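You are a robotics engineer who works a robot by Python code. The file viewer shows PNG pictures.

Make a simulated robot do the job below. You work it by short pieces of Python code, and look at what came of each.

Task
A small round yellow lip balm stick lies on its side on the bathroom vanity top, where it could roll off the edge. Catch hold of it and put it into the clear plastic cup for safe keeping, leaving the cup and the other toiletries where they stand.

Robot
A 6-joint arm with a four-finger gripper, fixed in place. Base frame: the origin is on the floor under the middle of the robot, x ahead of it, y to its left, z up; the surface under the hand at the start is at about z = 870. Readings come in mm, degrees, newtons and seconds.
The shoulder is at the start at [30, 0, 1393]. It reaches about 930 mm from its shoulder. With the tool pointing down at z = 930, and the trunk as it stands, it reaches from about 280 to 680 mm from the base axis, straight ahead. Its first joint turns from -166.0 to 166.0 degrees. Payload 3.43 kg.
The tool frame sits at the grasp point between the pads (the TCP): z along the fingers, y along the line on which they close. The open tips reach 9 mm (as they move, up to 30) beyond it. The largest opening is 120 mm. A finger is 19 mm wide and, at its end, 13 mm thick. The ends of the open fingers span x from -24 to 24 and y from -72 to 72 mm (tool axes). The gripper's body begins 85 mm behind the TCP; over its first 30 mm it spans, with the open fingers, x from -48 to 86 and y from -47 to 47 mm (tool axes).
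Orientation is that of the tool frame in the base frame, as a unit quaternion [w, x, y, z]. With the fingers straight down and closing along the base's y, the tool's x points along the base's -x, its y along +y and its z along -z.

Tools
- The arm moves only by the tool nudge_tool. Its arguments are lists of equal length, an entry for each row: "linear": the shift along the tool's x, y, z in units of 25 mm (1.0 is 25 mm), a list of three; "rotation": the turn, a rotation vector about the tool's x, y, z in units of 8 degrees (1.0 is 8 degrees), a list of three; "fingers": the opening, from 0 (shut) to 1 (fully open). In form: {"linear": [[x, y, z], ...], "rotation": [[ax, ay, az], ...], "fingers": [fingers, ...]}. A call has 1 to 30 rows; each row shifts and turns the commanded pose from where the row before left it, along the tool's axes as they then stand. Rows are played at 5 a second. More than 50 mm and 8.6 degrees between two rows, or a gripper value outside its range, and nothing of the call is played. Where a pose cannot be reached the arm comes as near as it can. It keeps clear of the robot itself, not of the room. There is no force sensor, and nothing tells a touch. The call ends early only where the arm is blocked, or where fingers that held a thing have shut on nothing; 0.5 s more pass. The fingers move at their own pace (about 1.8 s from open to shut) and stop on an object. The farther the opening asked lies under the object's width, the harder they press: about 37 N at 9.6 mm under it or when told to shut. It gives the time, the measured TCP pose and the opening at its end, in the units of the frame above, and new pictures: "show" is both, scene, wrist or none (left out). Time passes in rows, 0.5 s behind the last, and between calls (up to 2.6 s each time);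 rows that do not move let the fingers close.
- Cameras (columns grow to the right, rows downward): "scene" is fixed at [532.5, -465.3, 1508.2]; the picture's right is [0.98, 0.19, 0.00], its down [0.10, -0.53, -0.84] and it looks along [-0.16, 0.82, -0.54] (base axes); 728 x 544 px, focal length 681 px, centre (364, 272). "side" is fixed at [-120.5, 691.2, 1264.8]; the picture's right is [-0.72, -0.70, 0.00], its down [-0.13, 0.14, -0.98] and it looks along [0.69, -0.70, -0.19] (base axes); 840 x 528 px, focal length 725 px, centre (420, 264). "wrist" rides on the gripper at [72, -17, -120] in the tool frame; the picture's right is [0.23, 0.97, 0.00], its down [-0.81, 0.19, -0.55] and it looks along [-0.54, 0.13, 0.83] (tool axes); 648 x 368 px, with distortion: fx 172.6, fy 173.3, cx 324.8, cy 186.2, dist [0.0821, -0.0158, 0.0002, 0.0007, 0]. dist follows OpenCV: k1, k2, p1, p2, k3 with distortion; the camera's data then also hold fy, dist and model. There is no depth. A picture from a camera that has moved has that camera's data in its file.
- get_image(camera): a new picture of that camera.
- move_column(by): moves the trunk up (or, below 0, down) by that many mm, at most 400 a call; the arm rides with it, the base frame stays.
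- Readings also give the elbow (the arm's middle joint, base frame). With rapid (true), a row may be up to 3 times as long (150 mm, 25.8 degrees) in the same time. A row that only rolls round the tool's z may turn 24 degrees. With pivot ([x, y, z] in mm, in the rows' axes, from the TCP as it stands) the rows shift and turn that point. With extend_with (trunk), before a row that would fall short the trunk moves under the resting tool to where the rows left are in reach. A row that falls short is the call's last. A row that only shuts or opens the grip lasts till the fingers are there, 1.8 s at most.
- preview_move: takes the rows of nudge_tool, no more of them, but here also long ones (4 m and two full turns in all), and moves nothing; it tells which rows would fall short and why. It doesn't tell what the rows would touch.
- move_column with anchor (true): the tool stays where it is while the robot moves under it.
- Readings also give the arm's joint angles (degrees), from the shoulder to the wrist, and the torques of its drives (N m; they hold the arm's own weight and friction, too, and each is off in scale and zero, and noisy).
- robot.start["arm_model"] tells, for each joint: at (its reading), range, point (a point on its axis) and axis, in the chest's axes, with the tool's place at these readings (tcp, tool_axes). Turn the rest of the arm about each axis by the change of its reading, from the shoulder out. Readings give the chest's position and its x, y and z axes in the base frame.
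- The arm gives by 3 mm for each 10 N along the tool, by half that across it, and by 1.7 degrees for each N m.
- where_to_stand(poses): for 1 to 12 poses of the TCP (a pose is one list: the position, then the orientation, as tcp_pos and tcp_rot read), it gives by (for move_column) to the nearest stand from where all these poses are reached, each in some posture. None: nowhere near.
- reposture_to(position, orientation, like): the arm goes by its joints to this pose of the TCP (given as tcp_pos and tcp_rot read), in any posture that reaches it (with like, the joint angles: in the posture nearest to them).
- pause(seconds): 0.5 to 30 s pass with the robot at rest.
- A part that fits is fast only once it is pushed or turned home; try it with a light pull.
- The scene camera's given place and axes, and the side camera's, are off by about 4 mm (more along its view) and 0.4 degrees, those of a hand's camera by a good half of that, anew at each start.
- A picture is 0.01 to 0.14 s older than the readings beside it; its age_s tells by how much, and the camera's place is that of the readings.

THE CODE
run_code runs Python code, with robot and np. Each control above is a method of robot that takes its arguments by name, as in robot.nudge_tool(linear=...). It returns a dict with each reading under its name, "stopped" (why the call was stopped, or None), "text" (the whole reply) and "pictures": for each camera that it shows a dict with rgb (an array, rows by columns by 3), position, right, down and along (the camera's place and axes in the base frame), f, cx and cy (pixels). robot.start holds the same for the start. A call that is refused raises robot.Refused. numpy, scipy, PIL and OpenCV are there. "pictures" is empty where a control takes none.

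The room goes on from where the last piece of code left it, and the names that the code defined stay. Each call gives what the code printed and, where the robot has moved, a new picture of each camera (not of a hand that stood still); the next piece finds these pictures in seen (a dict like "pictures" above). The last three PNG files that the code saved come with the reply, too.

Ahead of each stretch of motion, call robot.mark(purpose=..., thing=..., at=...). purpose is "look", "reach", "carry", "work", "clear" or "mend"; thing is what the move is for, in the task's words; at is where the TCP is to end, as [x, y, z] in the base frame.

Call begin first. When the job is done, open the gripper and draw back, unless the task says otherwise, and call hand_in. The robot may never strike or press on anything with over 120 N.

Request:
begin()

```text
The code runs in /workdir/runs/start0.
clock: 0.0
tcp_pos: [357.0, 289.2, 1269.1]
tcp_rot: [0.0, 0.0, 1.0, 0.001]
gripper_width: 119.6
joint angles: [-41.6, 22.1, 0.0, 109.5, 0.0, 48.4, 41.6]
joint torques: [2.5, -16.63, 2.5, -4.13, -0.3, 0.19, -0.22]
elbow: [154.0, 111.6, 1706.8]
trunk travel left (down, up): [-305.0, 135.0]
chest position: [0.3, 1.0, 1393.2]
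chest axes: [[1.0, 0.0002, 0.0], [-0.0002, 1.0, 0.0], [0.0, 0.0, 1.0]]
at 0 s; pictures: scene, wrist, side
```

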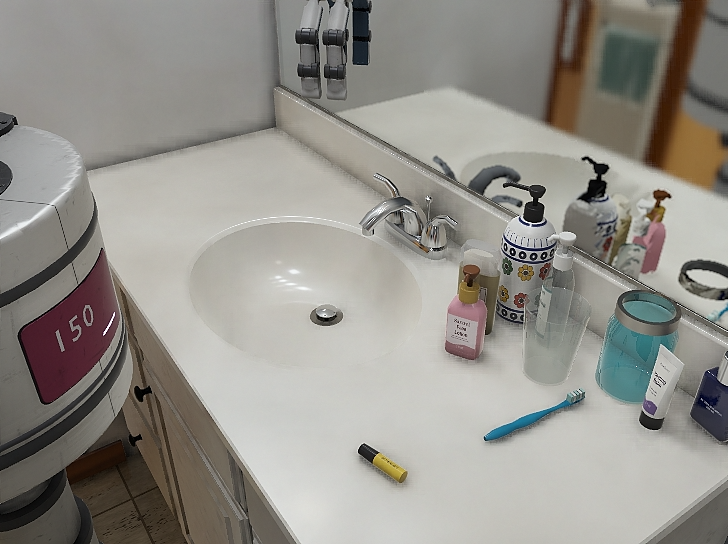

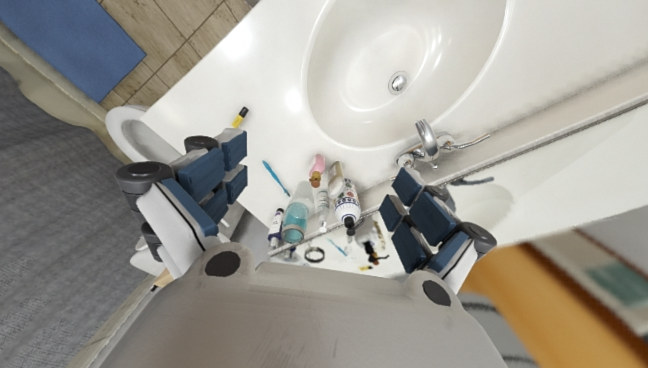

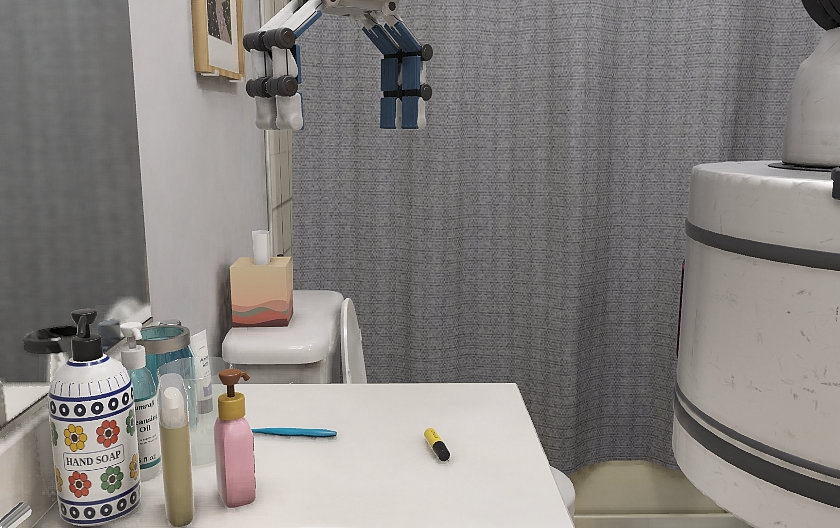

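```python
from PIL import Image
import cv2
S=robot.start
print({k:v for k,v in S.items() if k not in('pictures',)})
P=S['pictures']
for k,v in P.items(): print(k,{a:b for a,b in v.items() if a!='rgb'})
def crop(p,box,s,name):
    im=Image.fromarray(p['rgb']).crop(box); im=im.resize((im.width*s,im.height*s),Image.LANCZOS); im.save(name)
crop(P['scene'],(340,420,430,500),10,'a.png')
crop(P['scene'],(490,220,650,400),6,'b.png')
crop(P['side'],(400,410,480,480),10,'c.png')
```

```text
{'stopped': None, 'text': 'clock: 0.0\ntcp_pos: [357.0, 289.2, 1269.1]\ntcp_rot: [0.0, 0.0, 1.0, 0.001]\ngripper_width: 119.6\njoint angles: [-41.6, 22.1, 0.0, 109.5, 0.0, 48.4, 41.6]\njoint torques: [2.5, -16.63, 2.5, -4.13, -0.3, 0.19, -0.22]\nelbow: [154.0, 111.6, 1706.8]\ntrunk travel left (down, up): [-305.0, 135.0]\nchest position: [0.3, 1.0, 1393.2]\nchest axes: [[1.0, 0.0002, 0.0], [-0.0002, 1.0, 0.0], [0.0, 0.0, 1.0]]', 'clock': 0.0, 'tcp_pos': [357.0, 289.2, 1269.1], 'tcp_rot': [0.0, 0.0, 1.0, 0.001], 'gripper_width': 119.6, 'joint angles': [-41.6, 22.1, 0.0, 109.5, 0.0, 48.4, 41.6], 'joint torques': [2.5, -16.63, 2.5, -4.13, -0.3, 0.19, -0.22], 'elbow': [154.0, 111.6, 1706.8], 'trunk travel left (down, up)': [-305.0, 135.0], 'chest position': [0.3, 1.0, 1393.2], 'chest axes': [[1.0, 0.0002, 0.0], [-0.0002, 1.0, 0.0], [0.0, 0.0, 1.0]], 'arm_model': {'at': [-41.59, 22.12, 0.0, 109.45, 0.0, 48.42, 41.58], 'range': [[-164.0, 164.0], [-84.0, 118.0], [0.0, 0.0], [2.0, 147.0], [-164.0, 164.0], [-115.0, 115.0], [-172.0, 172.0]], 'point': [[30.0, 0.0, -163.8], [30.0, 0.0, 0.0], [59.9, 26.5, 98.3], [155.2, 111.1, 313.6], [232.0, 179.3, 272.0], [356.2, 289.5, 124.7], [356.2, 289.5, 54.7]], 'axis': [[0.0, 0.0, -1.0], [-0.6638, 0.7479, 0.0], [0.0, 0.0, 0.0], [-0.6638, 0.7479, 0.0], [0.5595, 0.4966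, -0.6636], [-0.6638, 0.7479, 0.0], [0.0, 0.0, -1.0]], 'slides': [False, False, False, False, False, False, False], 'tcp': [356.2, 289.5, -123.3], 'tool_axes': [[-1.0, -0.0002, 0.0], [-0.0002, 1.0, 0.0], [0.0, 0.0, -1.0]]}}
scene {'position': array([ 532.5, -465.3, 1508.2]), 'right': array([0.9816, 0.1909, 0.    ]), 'down': array([ 0.1037, -0.5335, -0.8394]), 'along': array([-0.1602,  0.824 , -0.5435]), 'f': 681.1, 'cx': 364.0, 'cy': 272.0, 'age_s': 0.042}
wrist {'position': array([ 285.4,  272.9, 1389.2]), 'right': array([-2.299e-01,  9.733e-01, -1.000e-04]), 'down': array([0.8106, 0.1915, 0.5533]), 'along': array([ 0.5386,  0.1272, -0.833 ]), 'f': 172.6, 'cx': 324.8, 'cy': 186.2, 'fy': 173.3, 'dist': array([ 0.0821, -0.0158,  0.0002,  0.0007,  0.    ]), 'model': 'radial', 'age_s': 0.023}
side {'position': array([-120.5,  691.2, 1264.8]), 'right': array([-0.7164, -0.6977,  0.    ]), 'down': array([-0.1322,  0.1358, -0.9819]), 'along': array([ 0.685 , -0.7034, -0.1895]), 'f': 725.3, 'cx': 420.0, 'cy': 264.0, 'age_s': 0.059}
at 0 s; pictures: a.png, b.png, c.png
```

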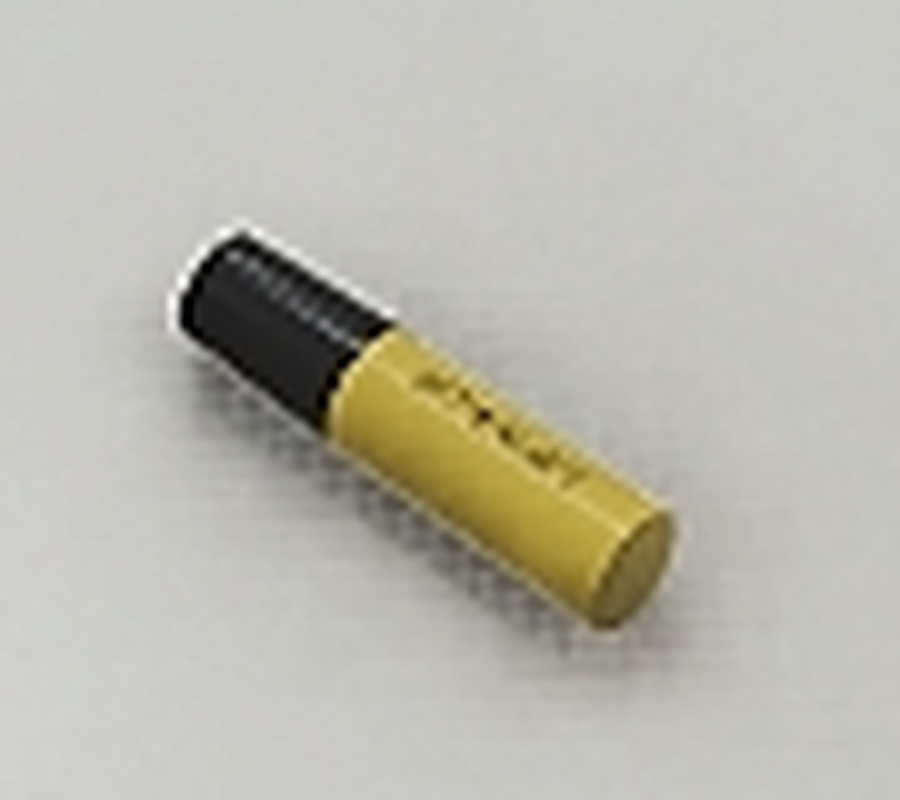

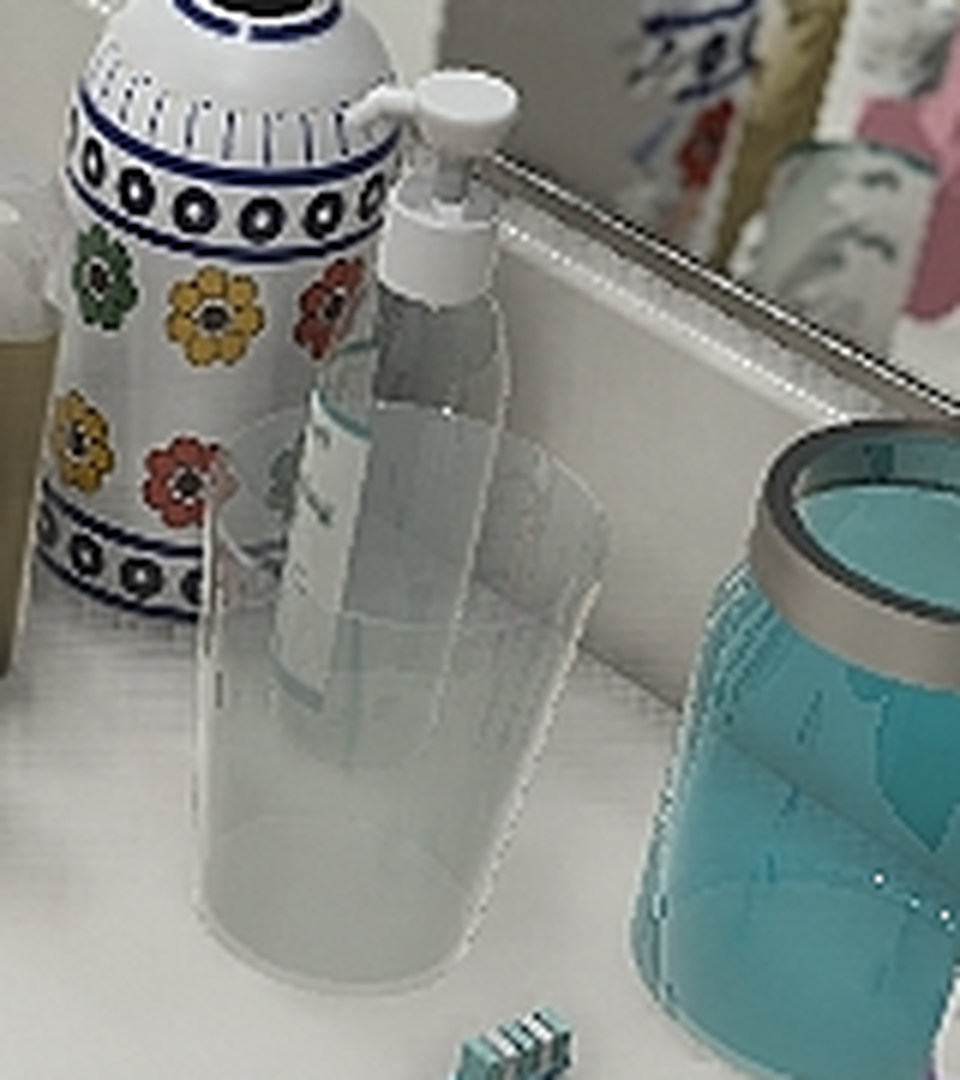

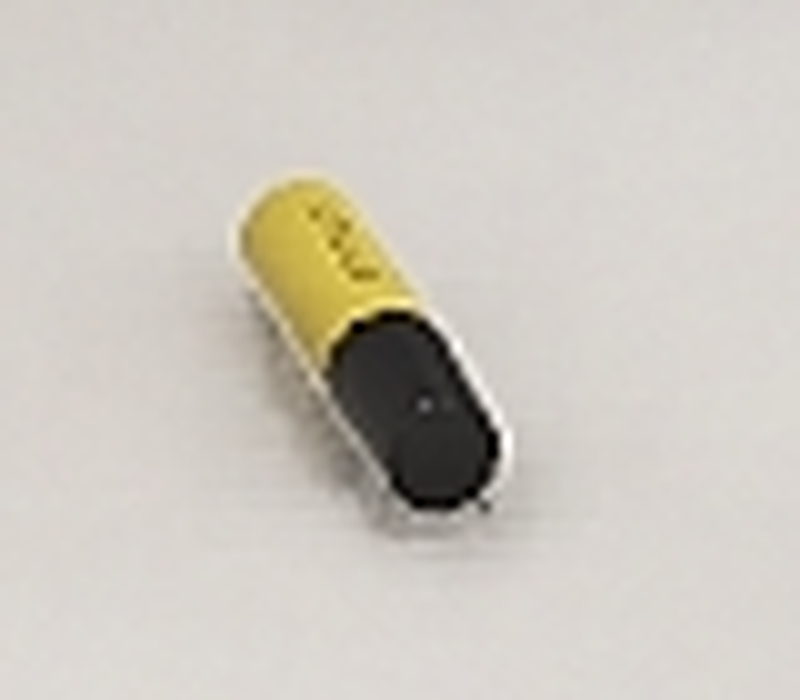

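```python
def ray(p,u,v):
    if 'dist' in p:
        K=np.array([[p['f'],0,p['cx']],[0,p['fy'],p['cy']],[0,0,1]])
        x,y=cv2.undistortPointsIter(np.array([[[u,v]]],float),K,np.array(p['dist']),None,None,(3,100,1e-9))[0,0]
    else: x=(u-p['cx'])/p['f']; y=(v-p['cy'])/p['f']
    d=x*np.array(p['right'])+y*np.array(p['down'])+np.array(p['along'])
    return np.array(p['position'],float),d/np.linalg.norm(d)
def onz(p,u,v,z):
    o,d=ray(p,u,v); return o+d*(z-o[2])/d[2]
def tri(*rs):
    A=sum(np.eye(3)-np.outer(d,d) for o,d in rs); b=sum((np.eye(3)-np.outer(d,d))@o for o,d in rs)
    X=np.linalg.solve(A,b); return X.round(1),[round(float(np.linalg.norm(np.cross(X-o,d))),1) for o,d in rs]
def proj(p,X):
    X=np.atleast_2d(X)-np.array(p['position']); c=np.stack([X@p['right'],X@p['down'],X@p['along']],1)
    if 'dist' in p:
        K=np.array([[p['f'],0,p['cx']],[0,p['fy'],p['cy']],[0,0,1]])
        return cv2.projectPoints(c,np.zeros(3),np.zeros(3),K,np.array(p['dist']))[0][:,0]
    return np.stack([p['cx']+p['f']*c[:,0]/c[:,2],p['cy']+p['f']*c[:,1]/c[:,2]],1)
sc,sd,wr=P['scene'],P['side'],P['wrist']
print('yellow end',tri(ray(sc,403.3,476.8),ray(sd,429.5,433.3)))
print('black end',tri(ray(sc,362,448.7),ray(sd,444.2,455.6)))
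print('joint',tri(ray(sc,377,458.5),ray(sd,438.5,446.6)))
for z in (870,878): print(onz(sc,403.3,476.8,z),onz(sc,362,448.7,z),onz(sd,429.5,433.3,z),onz(sd,444.2,455.6,z))
crop(sd,(110,300,280,528),5,'a.png')
crop(wr,(220,90,400,260),6,'b.png')
crop(sc,(430,160,728,450),4,'c.png')
```

```text
yellow end (array([474.1,  65.6, 880.2]), [1.7, 1.7])
black end (array([418.8,  98.7, 879.8]), [1.8, 1.8])
joint (array([439.4,  86.5, 880.4]), [1.8, 1.8])
[474.4618672   75.63249733 870.        ] [418.33585405 108.98805855 870.        ] [487.4608107   49.21682572 870.        ] [430.22785431  83.62824584 870.        ]
[475.18939001  68.85177032 878.        ] [419.76693078 101.78921106 878.        ] [475.1414427   62.22560332 878.        ] [419.06822201  95.93973022 878.        ]
at 0 s; pictures: a.png, b.png, c.png
```

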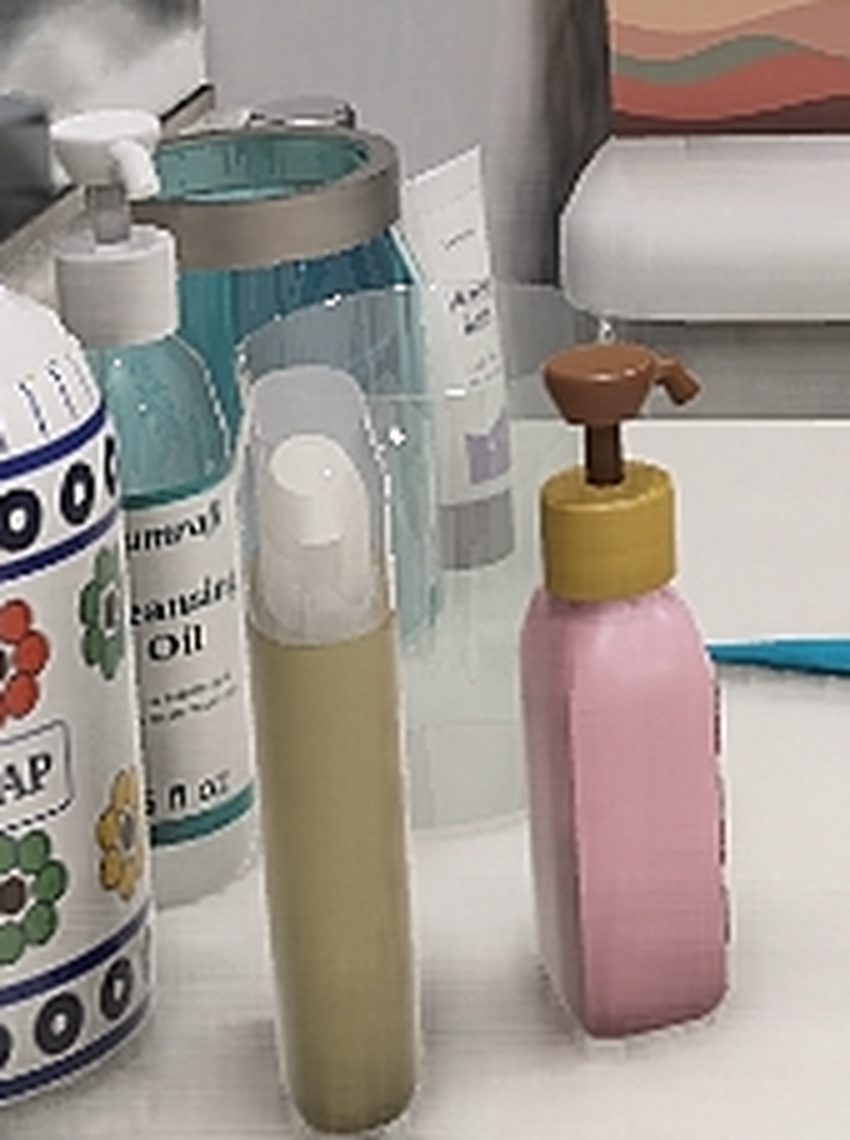

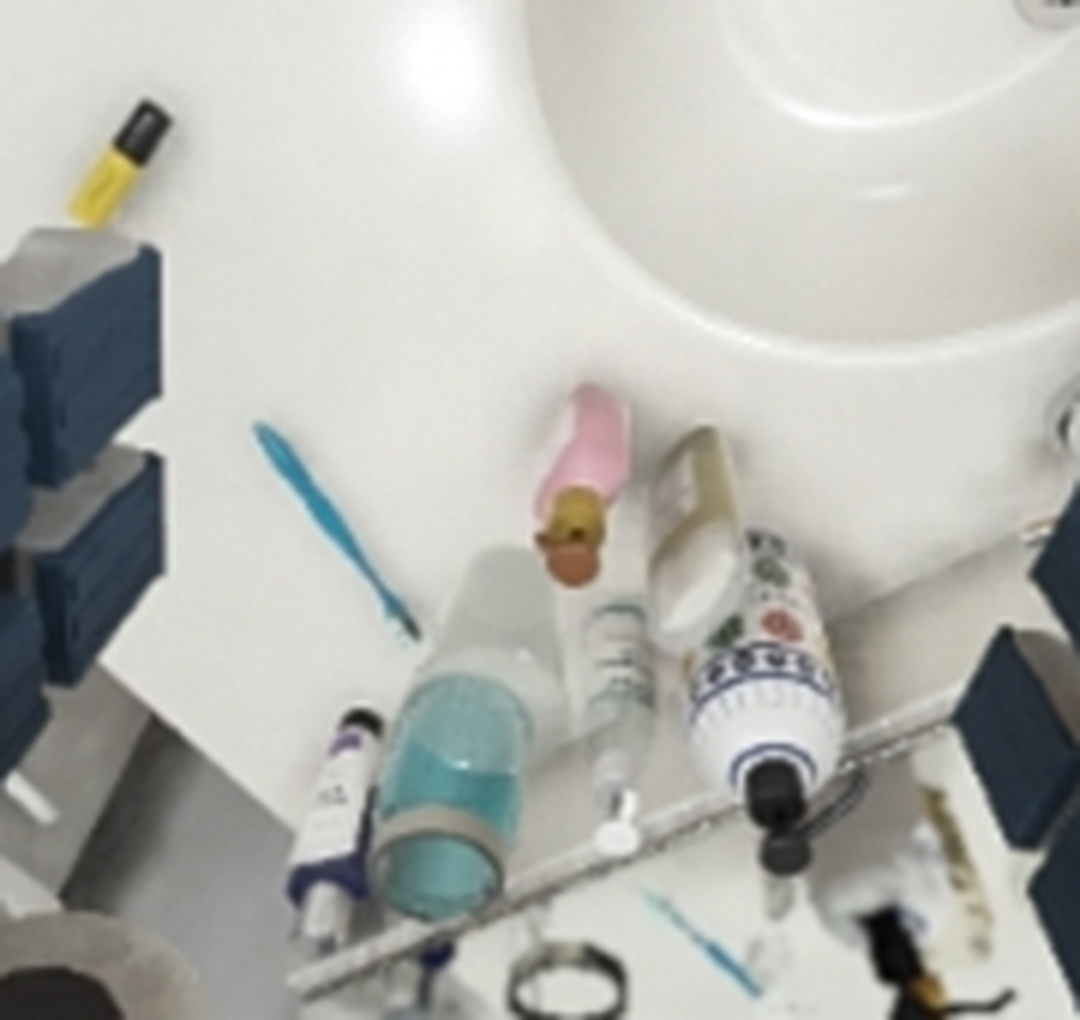

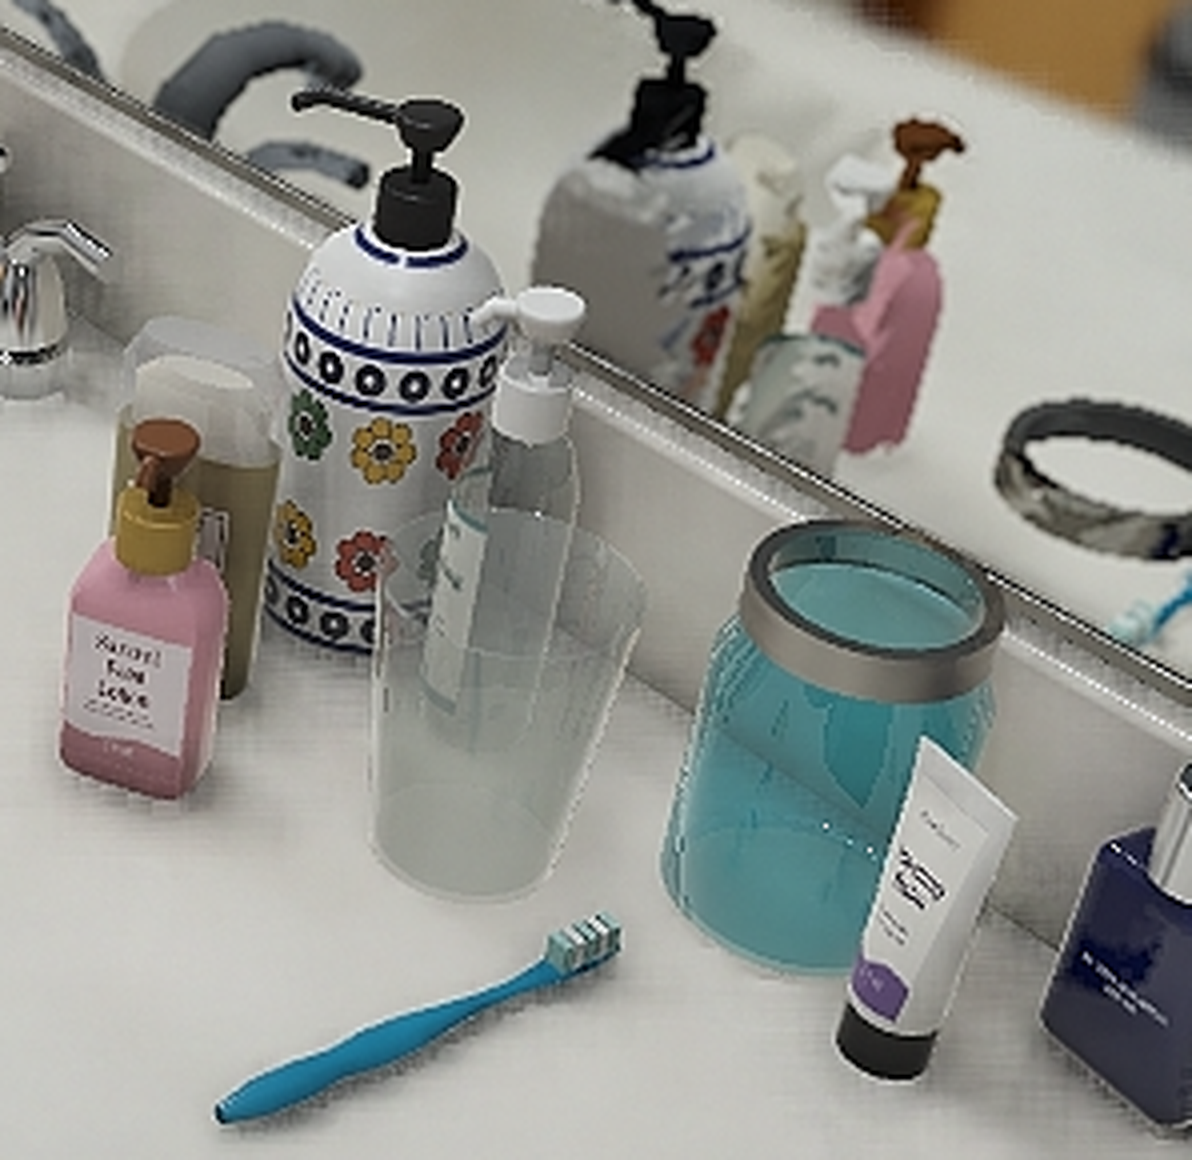

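```python
from scipy.optimize import least_squares
def c2(o,s,pts): return np.array([[o[0]+(x+.5)/s-.5,o[1]+(y+.5)/s-.5] for x,y in pts])
rim_sc=c2((490,220),6,[(210,490),(250,425),(400,402),(447,411),(550,455),(610,540),(560,605),(430,625),(310,600)])
base_sc=c2((490,220),6,[(200,900),(250,965),(350,995),(440,970),(470,925),(340,815)])
rim_sd=c2((110,300),5,[(240,350),(331,302),(402,288),(500,284),(607,328),(450,397)])
th=np.linspace(0,2*np.pi,720)
def circ(x,y,z,r): return np.stack([x+r*np.cos(th),y+r*np.sin(th),z+0*th],1)
def dd(p,pts,C): 
    q=proj(p,C); return np.min(np.linalg.norm(pts[:,None]-q[None],axis=2),1)
def res(a):
    x,y,z,r,rb=a
    return np.r_[dd(sc,rim_sc,circ(x,y,z,r)),dd(sd,rim_sd,circ(x,y,z,r)),dd(sc,base_sc,circ(x,y,871,rb))]
print(onz(sc,546,371,871))
r=least_squares(res,[630,270,975,42,30],diff_step=1e-3); print(r.x,r.fun.round(1)); cup=r.x
def T(a,b,c=None):
    rs=[ray(sc,*c2((430,160),4,[a])[0]),ray(sd,*c2((110,300),5,[b])[0])]
    if c: rs.append(ray(wr,*c2((220,90),6,[c])[0]))
    return tri(*rs)
print('pink top',T((166,435),(598,360),(573,565)))
print('oil top',T((552,302),(105,125),(618,838)))
print('jar top',T((876,587),(245,165),(438,875)))
print('olive top',T((200,340),(305,380)))
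print('soap top',tri(ray(sc,537.5,188),ray(sd,84,312),ray(wr,351,232)))
print('tube corner',T((922,737),(478,146)),T((1016,818),(407,185)))
print('wrist balm',onz(wr,246.5,108,879),onz(wr,234.5,126.5,879))
# mirror base line
for z in (970,975): print(onz(sc,277,87,z),onz(sc,728,332,z),onz(sc,572,246,z))
```

```text
[644.68694473 298.24288989 871.        ]
[641.86097169 298.56721664 983.2940368   43.4521414   31.16837604] [2.  0.2 1.1 1.1 1.2 0.9 1.2 2.  1.6 4.8 1.2 0.3 0.6 4.6 0.3 1.3 0.5 0.3
 0.3 1.1 1.5]
pink top (array([ 526.6,  309.6, 1014.6]), [5.2, 4.7, 5.6])
oil top (array([ 648. ,  357.4, 1051. ]), [6.1, 4.4, 5.7])
jar top (array([ 748.7,  278.7, 1004.3]), [5.8, 4.0, 5.7])
olive top (array([ 534.4,  373.4, 1020.5]), [0.6, 0.6])
soap top (array([ 605.2,  422.1, 1085. ]), [6.5, 3.9, 5.4])
tube corner (array([753.2, 216.5, 996. ]), [5.2, 5.2]) (array([787.3, 217. , 974.6]), [0.7, 0.7])
wrist balm [420.28528634  89.67028642 879.        ] [477.70430225  56.07488771 879.        ]
[  -2.71224644 1145.91647736  970.        ] [858.09098524 300.90791201 970.        ] [675.20135495 484.56237604 970.        ]
[   2.25999665 1130.94791105  975.        ] [855.06617118 293.78966682 975.        ] [673.87562701 475.73793925 975.        ]
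at 0 s; pictures: none, as the robot has not moved
```

```python
crop(sd,(230,0,450,145),5,'a.png')
crop(sc,(280,0,390,110),8,'b.png')
crop(wr,(100,100,520,330),3,'c.png')
tcp=np.array(S['tcp_pos'])
for x in (-24,24):
  for y in (-72,-60,60,72):
    X=tcp+[x,y,-9]; print(x,y,((proj(sd,X)-[230,0]+.5)*5).round(),((proj(sc,X)-[280,0]+.5)*8).round(),((proj(wr,X)-[100,100]+.5)*3).round())
```

```text
-24 -72 [[985. 649.]] [[186. 861.]] [[401.  76.]]
-24 -60 [[938. 650.]] [[210. 831.]] [[455.  89.]]
-24 60 [[386. 654.]] [[414. 574.]] [[909. 193.]]
-24 72 [[321. 654.]] [[431. 552.]] [[951. 201.]]
24 -72 [[800. 648.]] [[537. 884.]] [[411. 244.]]
24 -60 [[752. 648.]] [[556. 854.]] [[455. 252.]]
24 60 [[204. 652.]] [[720. 592.]] [[838. 324.]]
24 72 [[141. 653.]] [[735. 569.]] [[873. 331.]]
at 0 s; pictures: a.png, b.png, c.png
```

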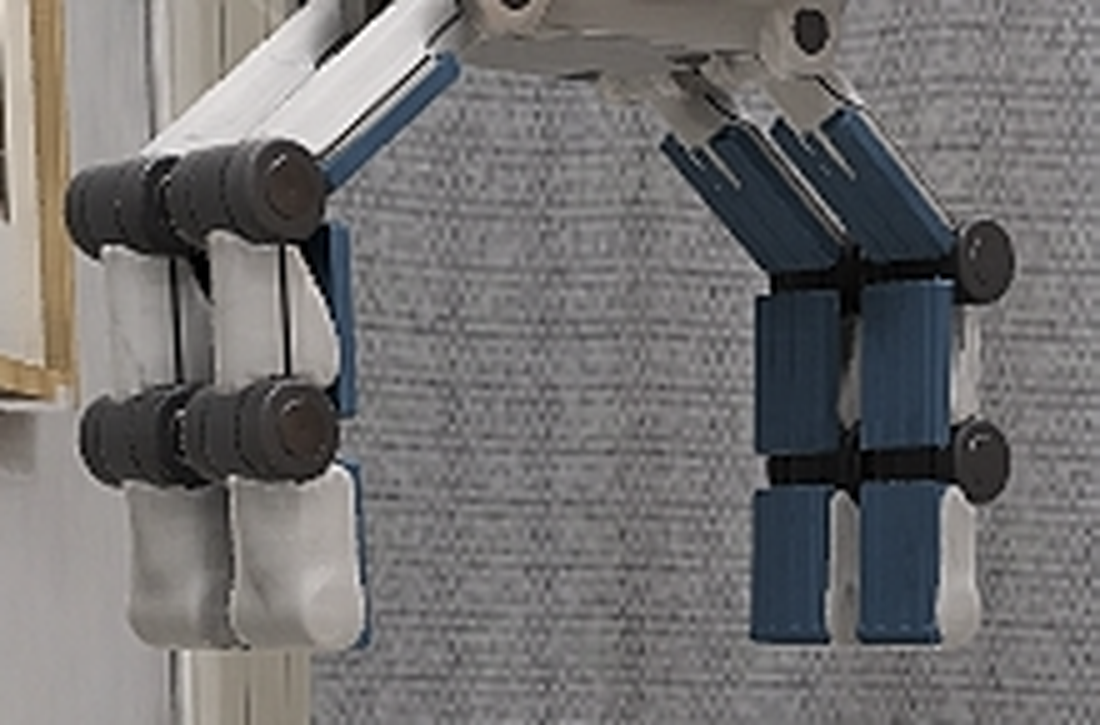

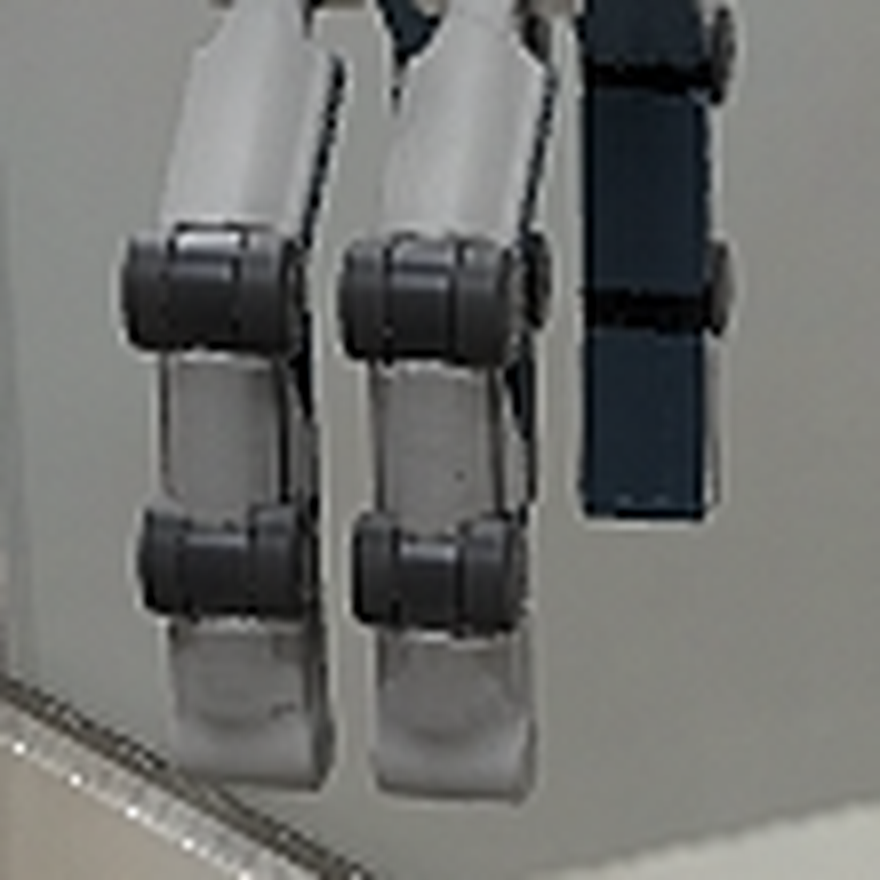

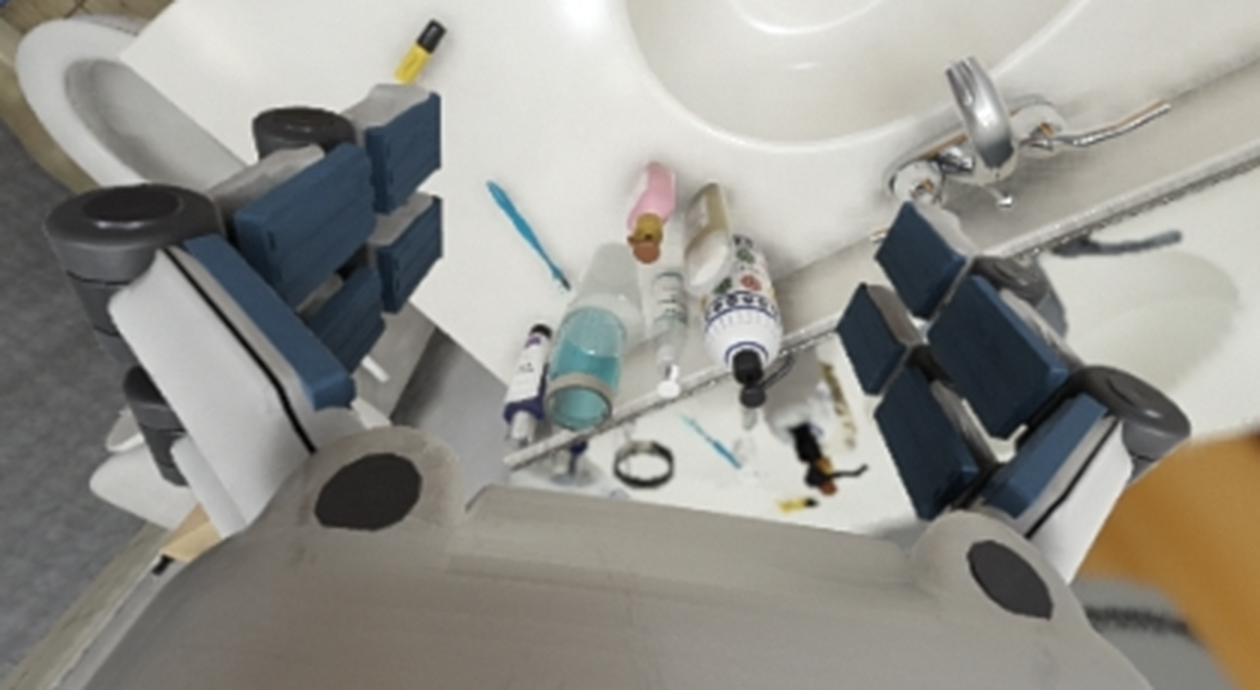

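```python
from scipy.spatial.transform import Rotation as Rot, Slerp
def Rq(q): return Rot.from_quat([q[1],q[2],q[3],q[0]])
def qR(R): q=R.as_quat(); return [float(q[3]),float(q[0]),float(q[1]),float(q[2])]
def adj(p,e):
    M=np.stack([p['right'],p['down'],p['along']],1); q=dict(p)
    q['position']=np.array(p['position'])+M@e[:3]
    M2=M@Rot.from_rotvec(np.radians(e[3:])).as_matrix()
    q['right'],q['down'],q['along']=M2.T; return q
R0=Rq(S['tcp_rot'])
obs=[] # (cam, pic, name, uv, sigma)
def O(cam,pic,name,uv,s=1.0): obs.append((cam,pic,name,np.array(uv,float),s))
f=lambda o,s,p:c2(o,s,[p])[0]
# pad corners: ('f',pose idx, sx, sy)
poses=[(tcp,R0,119.6)]
O('side',sd,('f',0,1,-1),f((230,0),5,(940,643)));O('side',sd,('f',0,-1,-1),f((230,0),5,(752,640)));O('side',sd,('f',0,1,1),f((230,0),5,(372,646)),1.5)
O('scene',sc,('f',0,-1,1),f((280,0),8,(705,520)))
for (sx,sy),p in {(1,-1):(440,93),(-1,-1):(441,255),(1,1):(908,201),(-1,1):(836,328)}.items(): O('wrist',wr,('f',0,sx,sy),f((100,100),3,p))
O('scene',sc,'ye',(402.9,476.4));O('side',sd,'ye',(429.2,432.9));O('wrist',wr,'ye',f((220,90),6,(85,218)))
O('scene',sc,'be',(361.6,448.3));O('side',sd,'be',(443.8,455.2));O('wrist',wr,'be',f((220,90),6,(158,110)))
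O('scene',sc,'tb',f((430,160),4,(219,1113)));O('side',sd,'tb',(336.5,433.5));O('wrist',wr,'tb',f((220,90),6,(258,425)))
for n,a,b,c in [('pink',(166,435),(598,360),(573,565)),('oil',(552,302),(105,125),(618,838)),('jar',(876,587),(245,165),(438,875))]:
    O('scene',sc,n,f((430,160),4,a));O('side',sd,n,f((110,300),5,b),3 if n=='jar' else 1);O('wrist',wr,n,f((220,90),6,c))
O('scene',sc,'soap',f((430,160),4,(432,113)));O('side',sd,'soap',(84,312));O('wrist',wr,'soap',f((220,90),6,(786,853)))
O('scene',sc,'drain',(326,311));O('wrist',wr,'drain',(398,84),1.5)
O('side',sd,'corner',(516,383));O('wrist',wr,'corner',f((100,100),3,(120,55)),1.5)
cams=['scene','side','wrist']
def BA():
    names=sorted({o[2] for o in obs if isinstance(o[2],str)})
    X0=[tri(*[ray(o[1],*o[3]) for o in obs if o[2]==n])[0] for n in names]
    n=len(poses)
    def un(a): return dict(zip(cams,a[:18].reshape(3,6))),a[18],a[19],a[20:20+n],dict(zip(names,a[20+n:].reshape(-1,3)))
    def rs(a):
        E,hx,dy,ext,X=un(a); r=[]
        for cam,pic,nm,uv,s in obs:
            if isinstance(nm,str): x=X[nm]
            else:
                t,R,w=poses[nm[1]]; x=t+R.apply([nm[2]*hx,nm[3]*(w/2+dy),ext[nm[1]]])
            r+=list((proj(adj(pic,E[cam]),x)[0]-uv)/s)
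        for c in cams: r+=list(E[c]/(np.array([3,3,5,.35,.35,.35])*(.55 if c=='wrist' else 1)))
        r+=[(hx-23.5)/.7,dy/.7,(ext[0]-9)/.7]+[(e-29)/3 for e in ext[1:]]
        r+=[(X['ye'][2]-X['be'][2])/.5,(X['ye'][2]-8-X['corner'][2])/1.5,(X['corner'][2]-870)/4]
        return np.array(r)
    r=least_squares(rs,np.r_[np.zeros(18),23.5,0,9,[29]*(n-1),np.ravel(X0)])
    E,hx,dy,ext,X=un(r.x); sg=un(np.sqrt(np.diag(np.linalg.inv(r.jac.T@r.jac))))
    for c in cams: print(c,E[c].round(2))
    print('hx',hx,'dy',dy,'ext',ext,sg[3])
    for k in X: print(k,X[k].round(1),sg[4][k].round(1))
    print('rms',np.sqrt(np.mean(r.fun**2)),[(o[0],o[2],r.fun[2*i:2*i+2].round(1)) for i,o in enumerate(obs) if np.abs(r.fun[2*i:2*i+2]).max()>1.5])
    return E,X
E,X=BA()
def ori(yaw,lean): # lean>0: fingers point outward along yaw
    return Rot.from_euler('z',yaw,degrees=True)*Rot.from_euler('y',-lean,degrees=True)*Rot.from_quat([0,1,0,0])
ax=X['ye']-X['be']; print(np.linalg.norm(ax),np.degrees(np.arctan2(ax[1],ax[0])))
```

```text
scene [ 0.46  2.17  1.62 -0.5   0.02  0.25]
side [-0.33 -0.25  3.5  -0.03  0.1  -0.17]
wrist [ 1.43 -1.44  1.63 -0.08  0.16 -0.02]
hx 23.506170401462022 dy 0.8808423722952529 ext [8.63512903] [0.65101952]
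be [421.2  91.3 877.2] [1.7 1.9 2.1]
corner [ 520.2 -182.7  869.4] [3.5 4.4 2.3]
drain [274.8 501.6 762. ] [2.6 6.4 6.7]
jar [751.5 277.  998.8] [2.5 2.5 2.6]
oil [ 650.1  356.2 1045.5] [2.  1.6 1.9]
pink [ 528.6  308.5 1009. ] [1.7 1.5 1.8]
soap [ 607.4  420.5 1079.7] [1.9 1.6 1.7]
tb [565.6 137.6 874.2] [2.  1.8 2.4]
ye [476.3  58.3 877.3] [1.8 2.  2.1]
rms 0.38885659472803 []
64.24034068894899 -30.927734651761554
at 0 s; pictures: none, as the robot has not moved
```

```python
scA,sdA=adj(sc,E['scene']),adj(sd,E['side'])
def res(a):
    x,y,z,r,rb=a
    return np.r_[dd(scA,rim_sc,circ(x,y,z,r)),dd(sdA,rim_sd,circ(x,y,z,r)),dd(scA,base_sc,circ(x,y,870,rb))]
r=least_squares(res,[642,298,980,43,31],diff_step=1e-4); print(r.x,r.fun.round(1)); cup=r.x
def rows(p0,R0,pts):
    L=[];W=[];F=[]
    for p,R,g in pts:
        L.append((R0.inv().apply(p-p0)/25).tolist()); W.append((np.degrees((R0.inv()*R).as_rotvec())/8).tolist()); F.append(float(g)); p0,R0=p,R
    return dict(linear=L,rotation=W,fingers=F)
def bez(C,t):
    C=[np.array(c,float) for c in C]
    while len(C)>1: C=[(1-t)*a+t*b for a,b in zip(C,C[1:])]
    return C[0]
ease=lambda t:(1-np.cos(np.pi*np.clip(t,0,1)))/2
def sl(Ra,Rb,t): return Ra*Rot.from_rotvec((Ra.inv()*Rb).as_rotvec()*t)
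tilt=40
u=ax/np.linalg.norm(ax); yaw=-30.9
Rg=ori(yaw,-tilt); print(Rg.as_matrix().round(2))
corner=X['ye']-u*14; corner[2]=871.5
pg=corner-Rg.apply([-23.5,0,29.5]); pre=pg+[0,0,40]; print(pg,pre)
N=20
path=[(bez([tcp,tcp+[60,-130,-40],pre+[0,0,150],pre],ease(i/N)),sl(R0,Rg,ease(i/(N-2))),1+(0.33-1)*min(1,i/10)) for i in range(1,N+1)]
rw=rows(tcp,R0,path); print(np.linalg.norm(rw['linear'],axis=1).max()*25,np.linalg.norm(rw['rotation'],axis=1).max()*8)
print(robot.preview_move(**rw)['text'])
for yw,ln in [(45,10),(45,15),(35,12)]:
    Rc=ori(yw,ln); pc=np.array([cup[0],cup[1],cup[2]-22])-Rc.apply([0,0,29])
    r=robot.preview_move(**rows(tcp,R0,[(pre,Rg,.33),(pg,Rg,.33),(pg+[0,0,120],Rg,.33),(pc+[0,0,100],Rc,.33),(pc,Rc,.33)])); print(yw,ln,pc,r['text'])
```

```text
[643.32226239 286.15667834 980.54980616  41.92604859  31.58788223] [0.2 0.2 0.2 0.  0.2 0.6 0.2 0.6 0.1 0.2 0.3 0.2 0.3 0.6 0.6 0.3 1.  1.
 0.1 0.5 0.8]
[[-0.66  0.51 -0.55]
 [ 0.39  0.86  0.33]
 [ 0.64  0.   -0.77]]
[465.1222403   65.01052127 909.2038199 ] [465.1222403   65.01052127 949.2038199 ]
33.61639365506811 4.352535535043814
every row is in reach
45 10 [639.76141608 282.59583202 987.109231  ] every row is in reach
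45 15 [638.01489404 280.84930998 986.56165512] every row is in reach
35 12 [638.38323508 282.69833418 986.91608658] every row is in reach
at 0 s; pictures: scene, wrist, side
```

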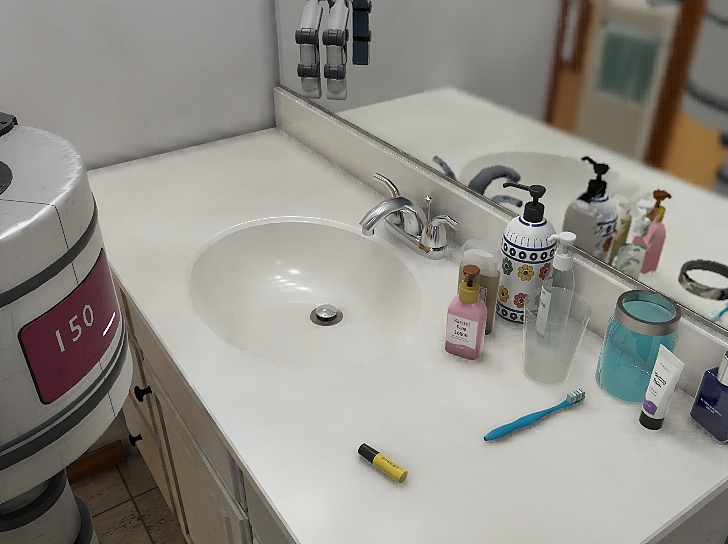

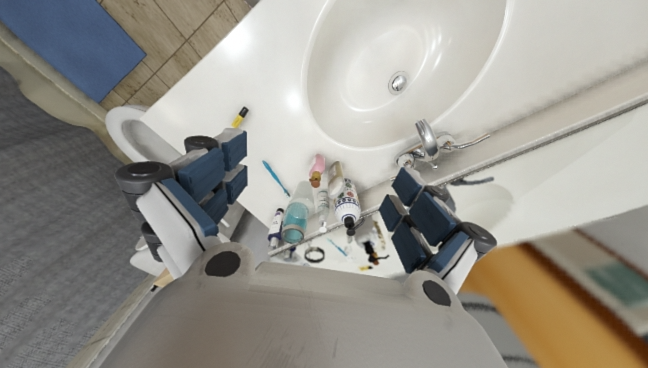

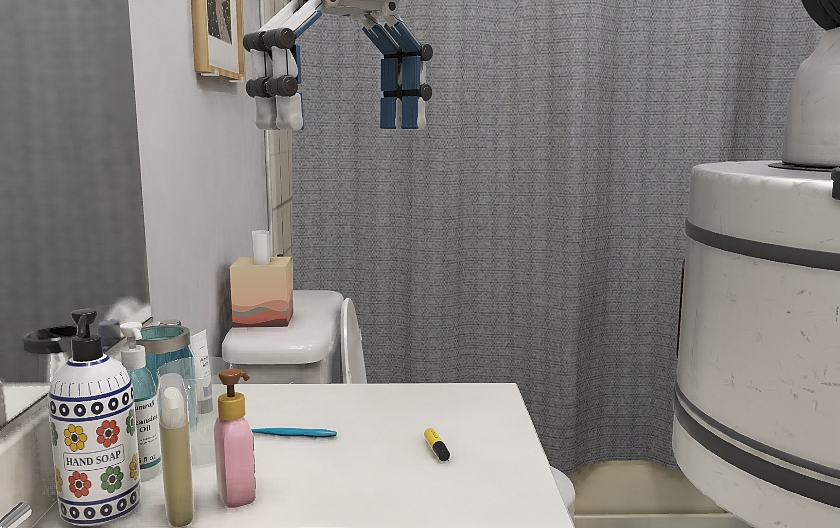

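```python
pre=pg+[0,0,30]
path=[(bez([tcp,tcp+[60,-130,-40],pre+[0,0,150],pre],ease(i/N)),sl(R0,Rg,ease(i/(N-2))),1+(0.33-1)*min(1,i/10)) for i in range(1,N+1)]
robot.mark(purpose='reach',thing='yellow lip balm stick',at=pg.round(1).tolist())
r1=robot.nudge_tool(**rows(tcp,R0,path),show='both'); print(r1['text'])
cmd=(pre,Rg)
Q1=dict(r1['pictures']); Q1['side']=robot.get_image(camera='side')['pictures']['side']
crop(Q1['scene'],(330,380,470,500),8,'a.png')
crop(Q1['side'],(370,350,490,470),8,'b.png')
crop(Q1['wrist'],(240,100,420,260),6,'c.png')
```

```text
clock: 4.4
tcp_pos: [464.7, 64.2, 940.7]
tcp_rot: [-0.329, 0.252, 0.906, 0.09]
gripper_width: 39.5
joint angles: [1.8, 86.6, 0.0, 58.7, 19.2, 71.8, 17.2]
joint torques: [2.24, -25.44, 2.15, -1.31, 0.16, 1.48, -0.35]
elbow: [383.8, -7.4, 1375.5]
joints allow a turn about the tool's z of: [150.0, -190.0]
trunk travel left (down, up): [-305.0, 135.0]
chest position: [0.3, 1.1, 1393.2]
chest axes: [[1.0, 0.0, 0.0], [0.0, 1.0, 0.0], [0.0, 0.0, 1.0]]
at 4 s; pictures: scene, wrist, side, a.png, b.png, c.png
```

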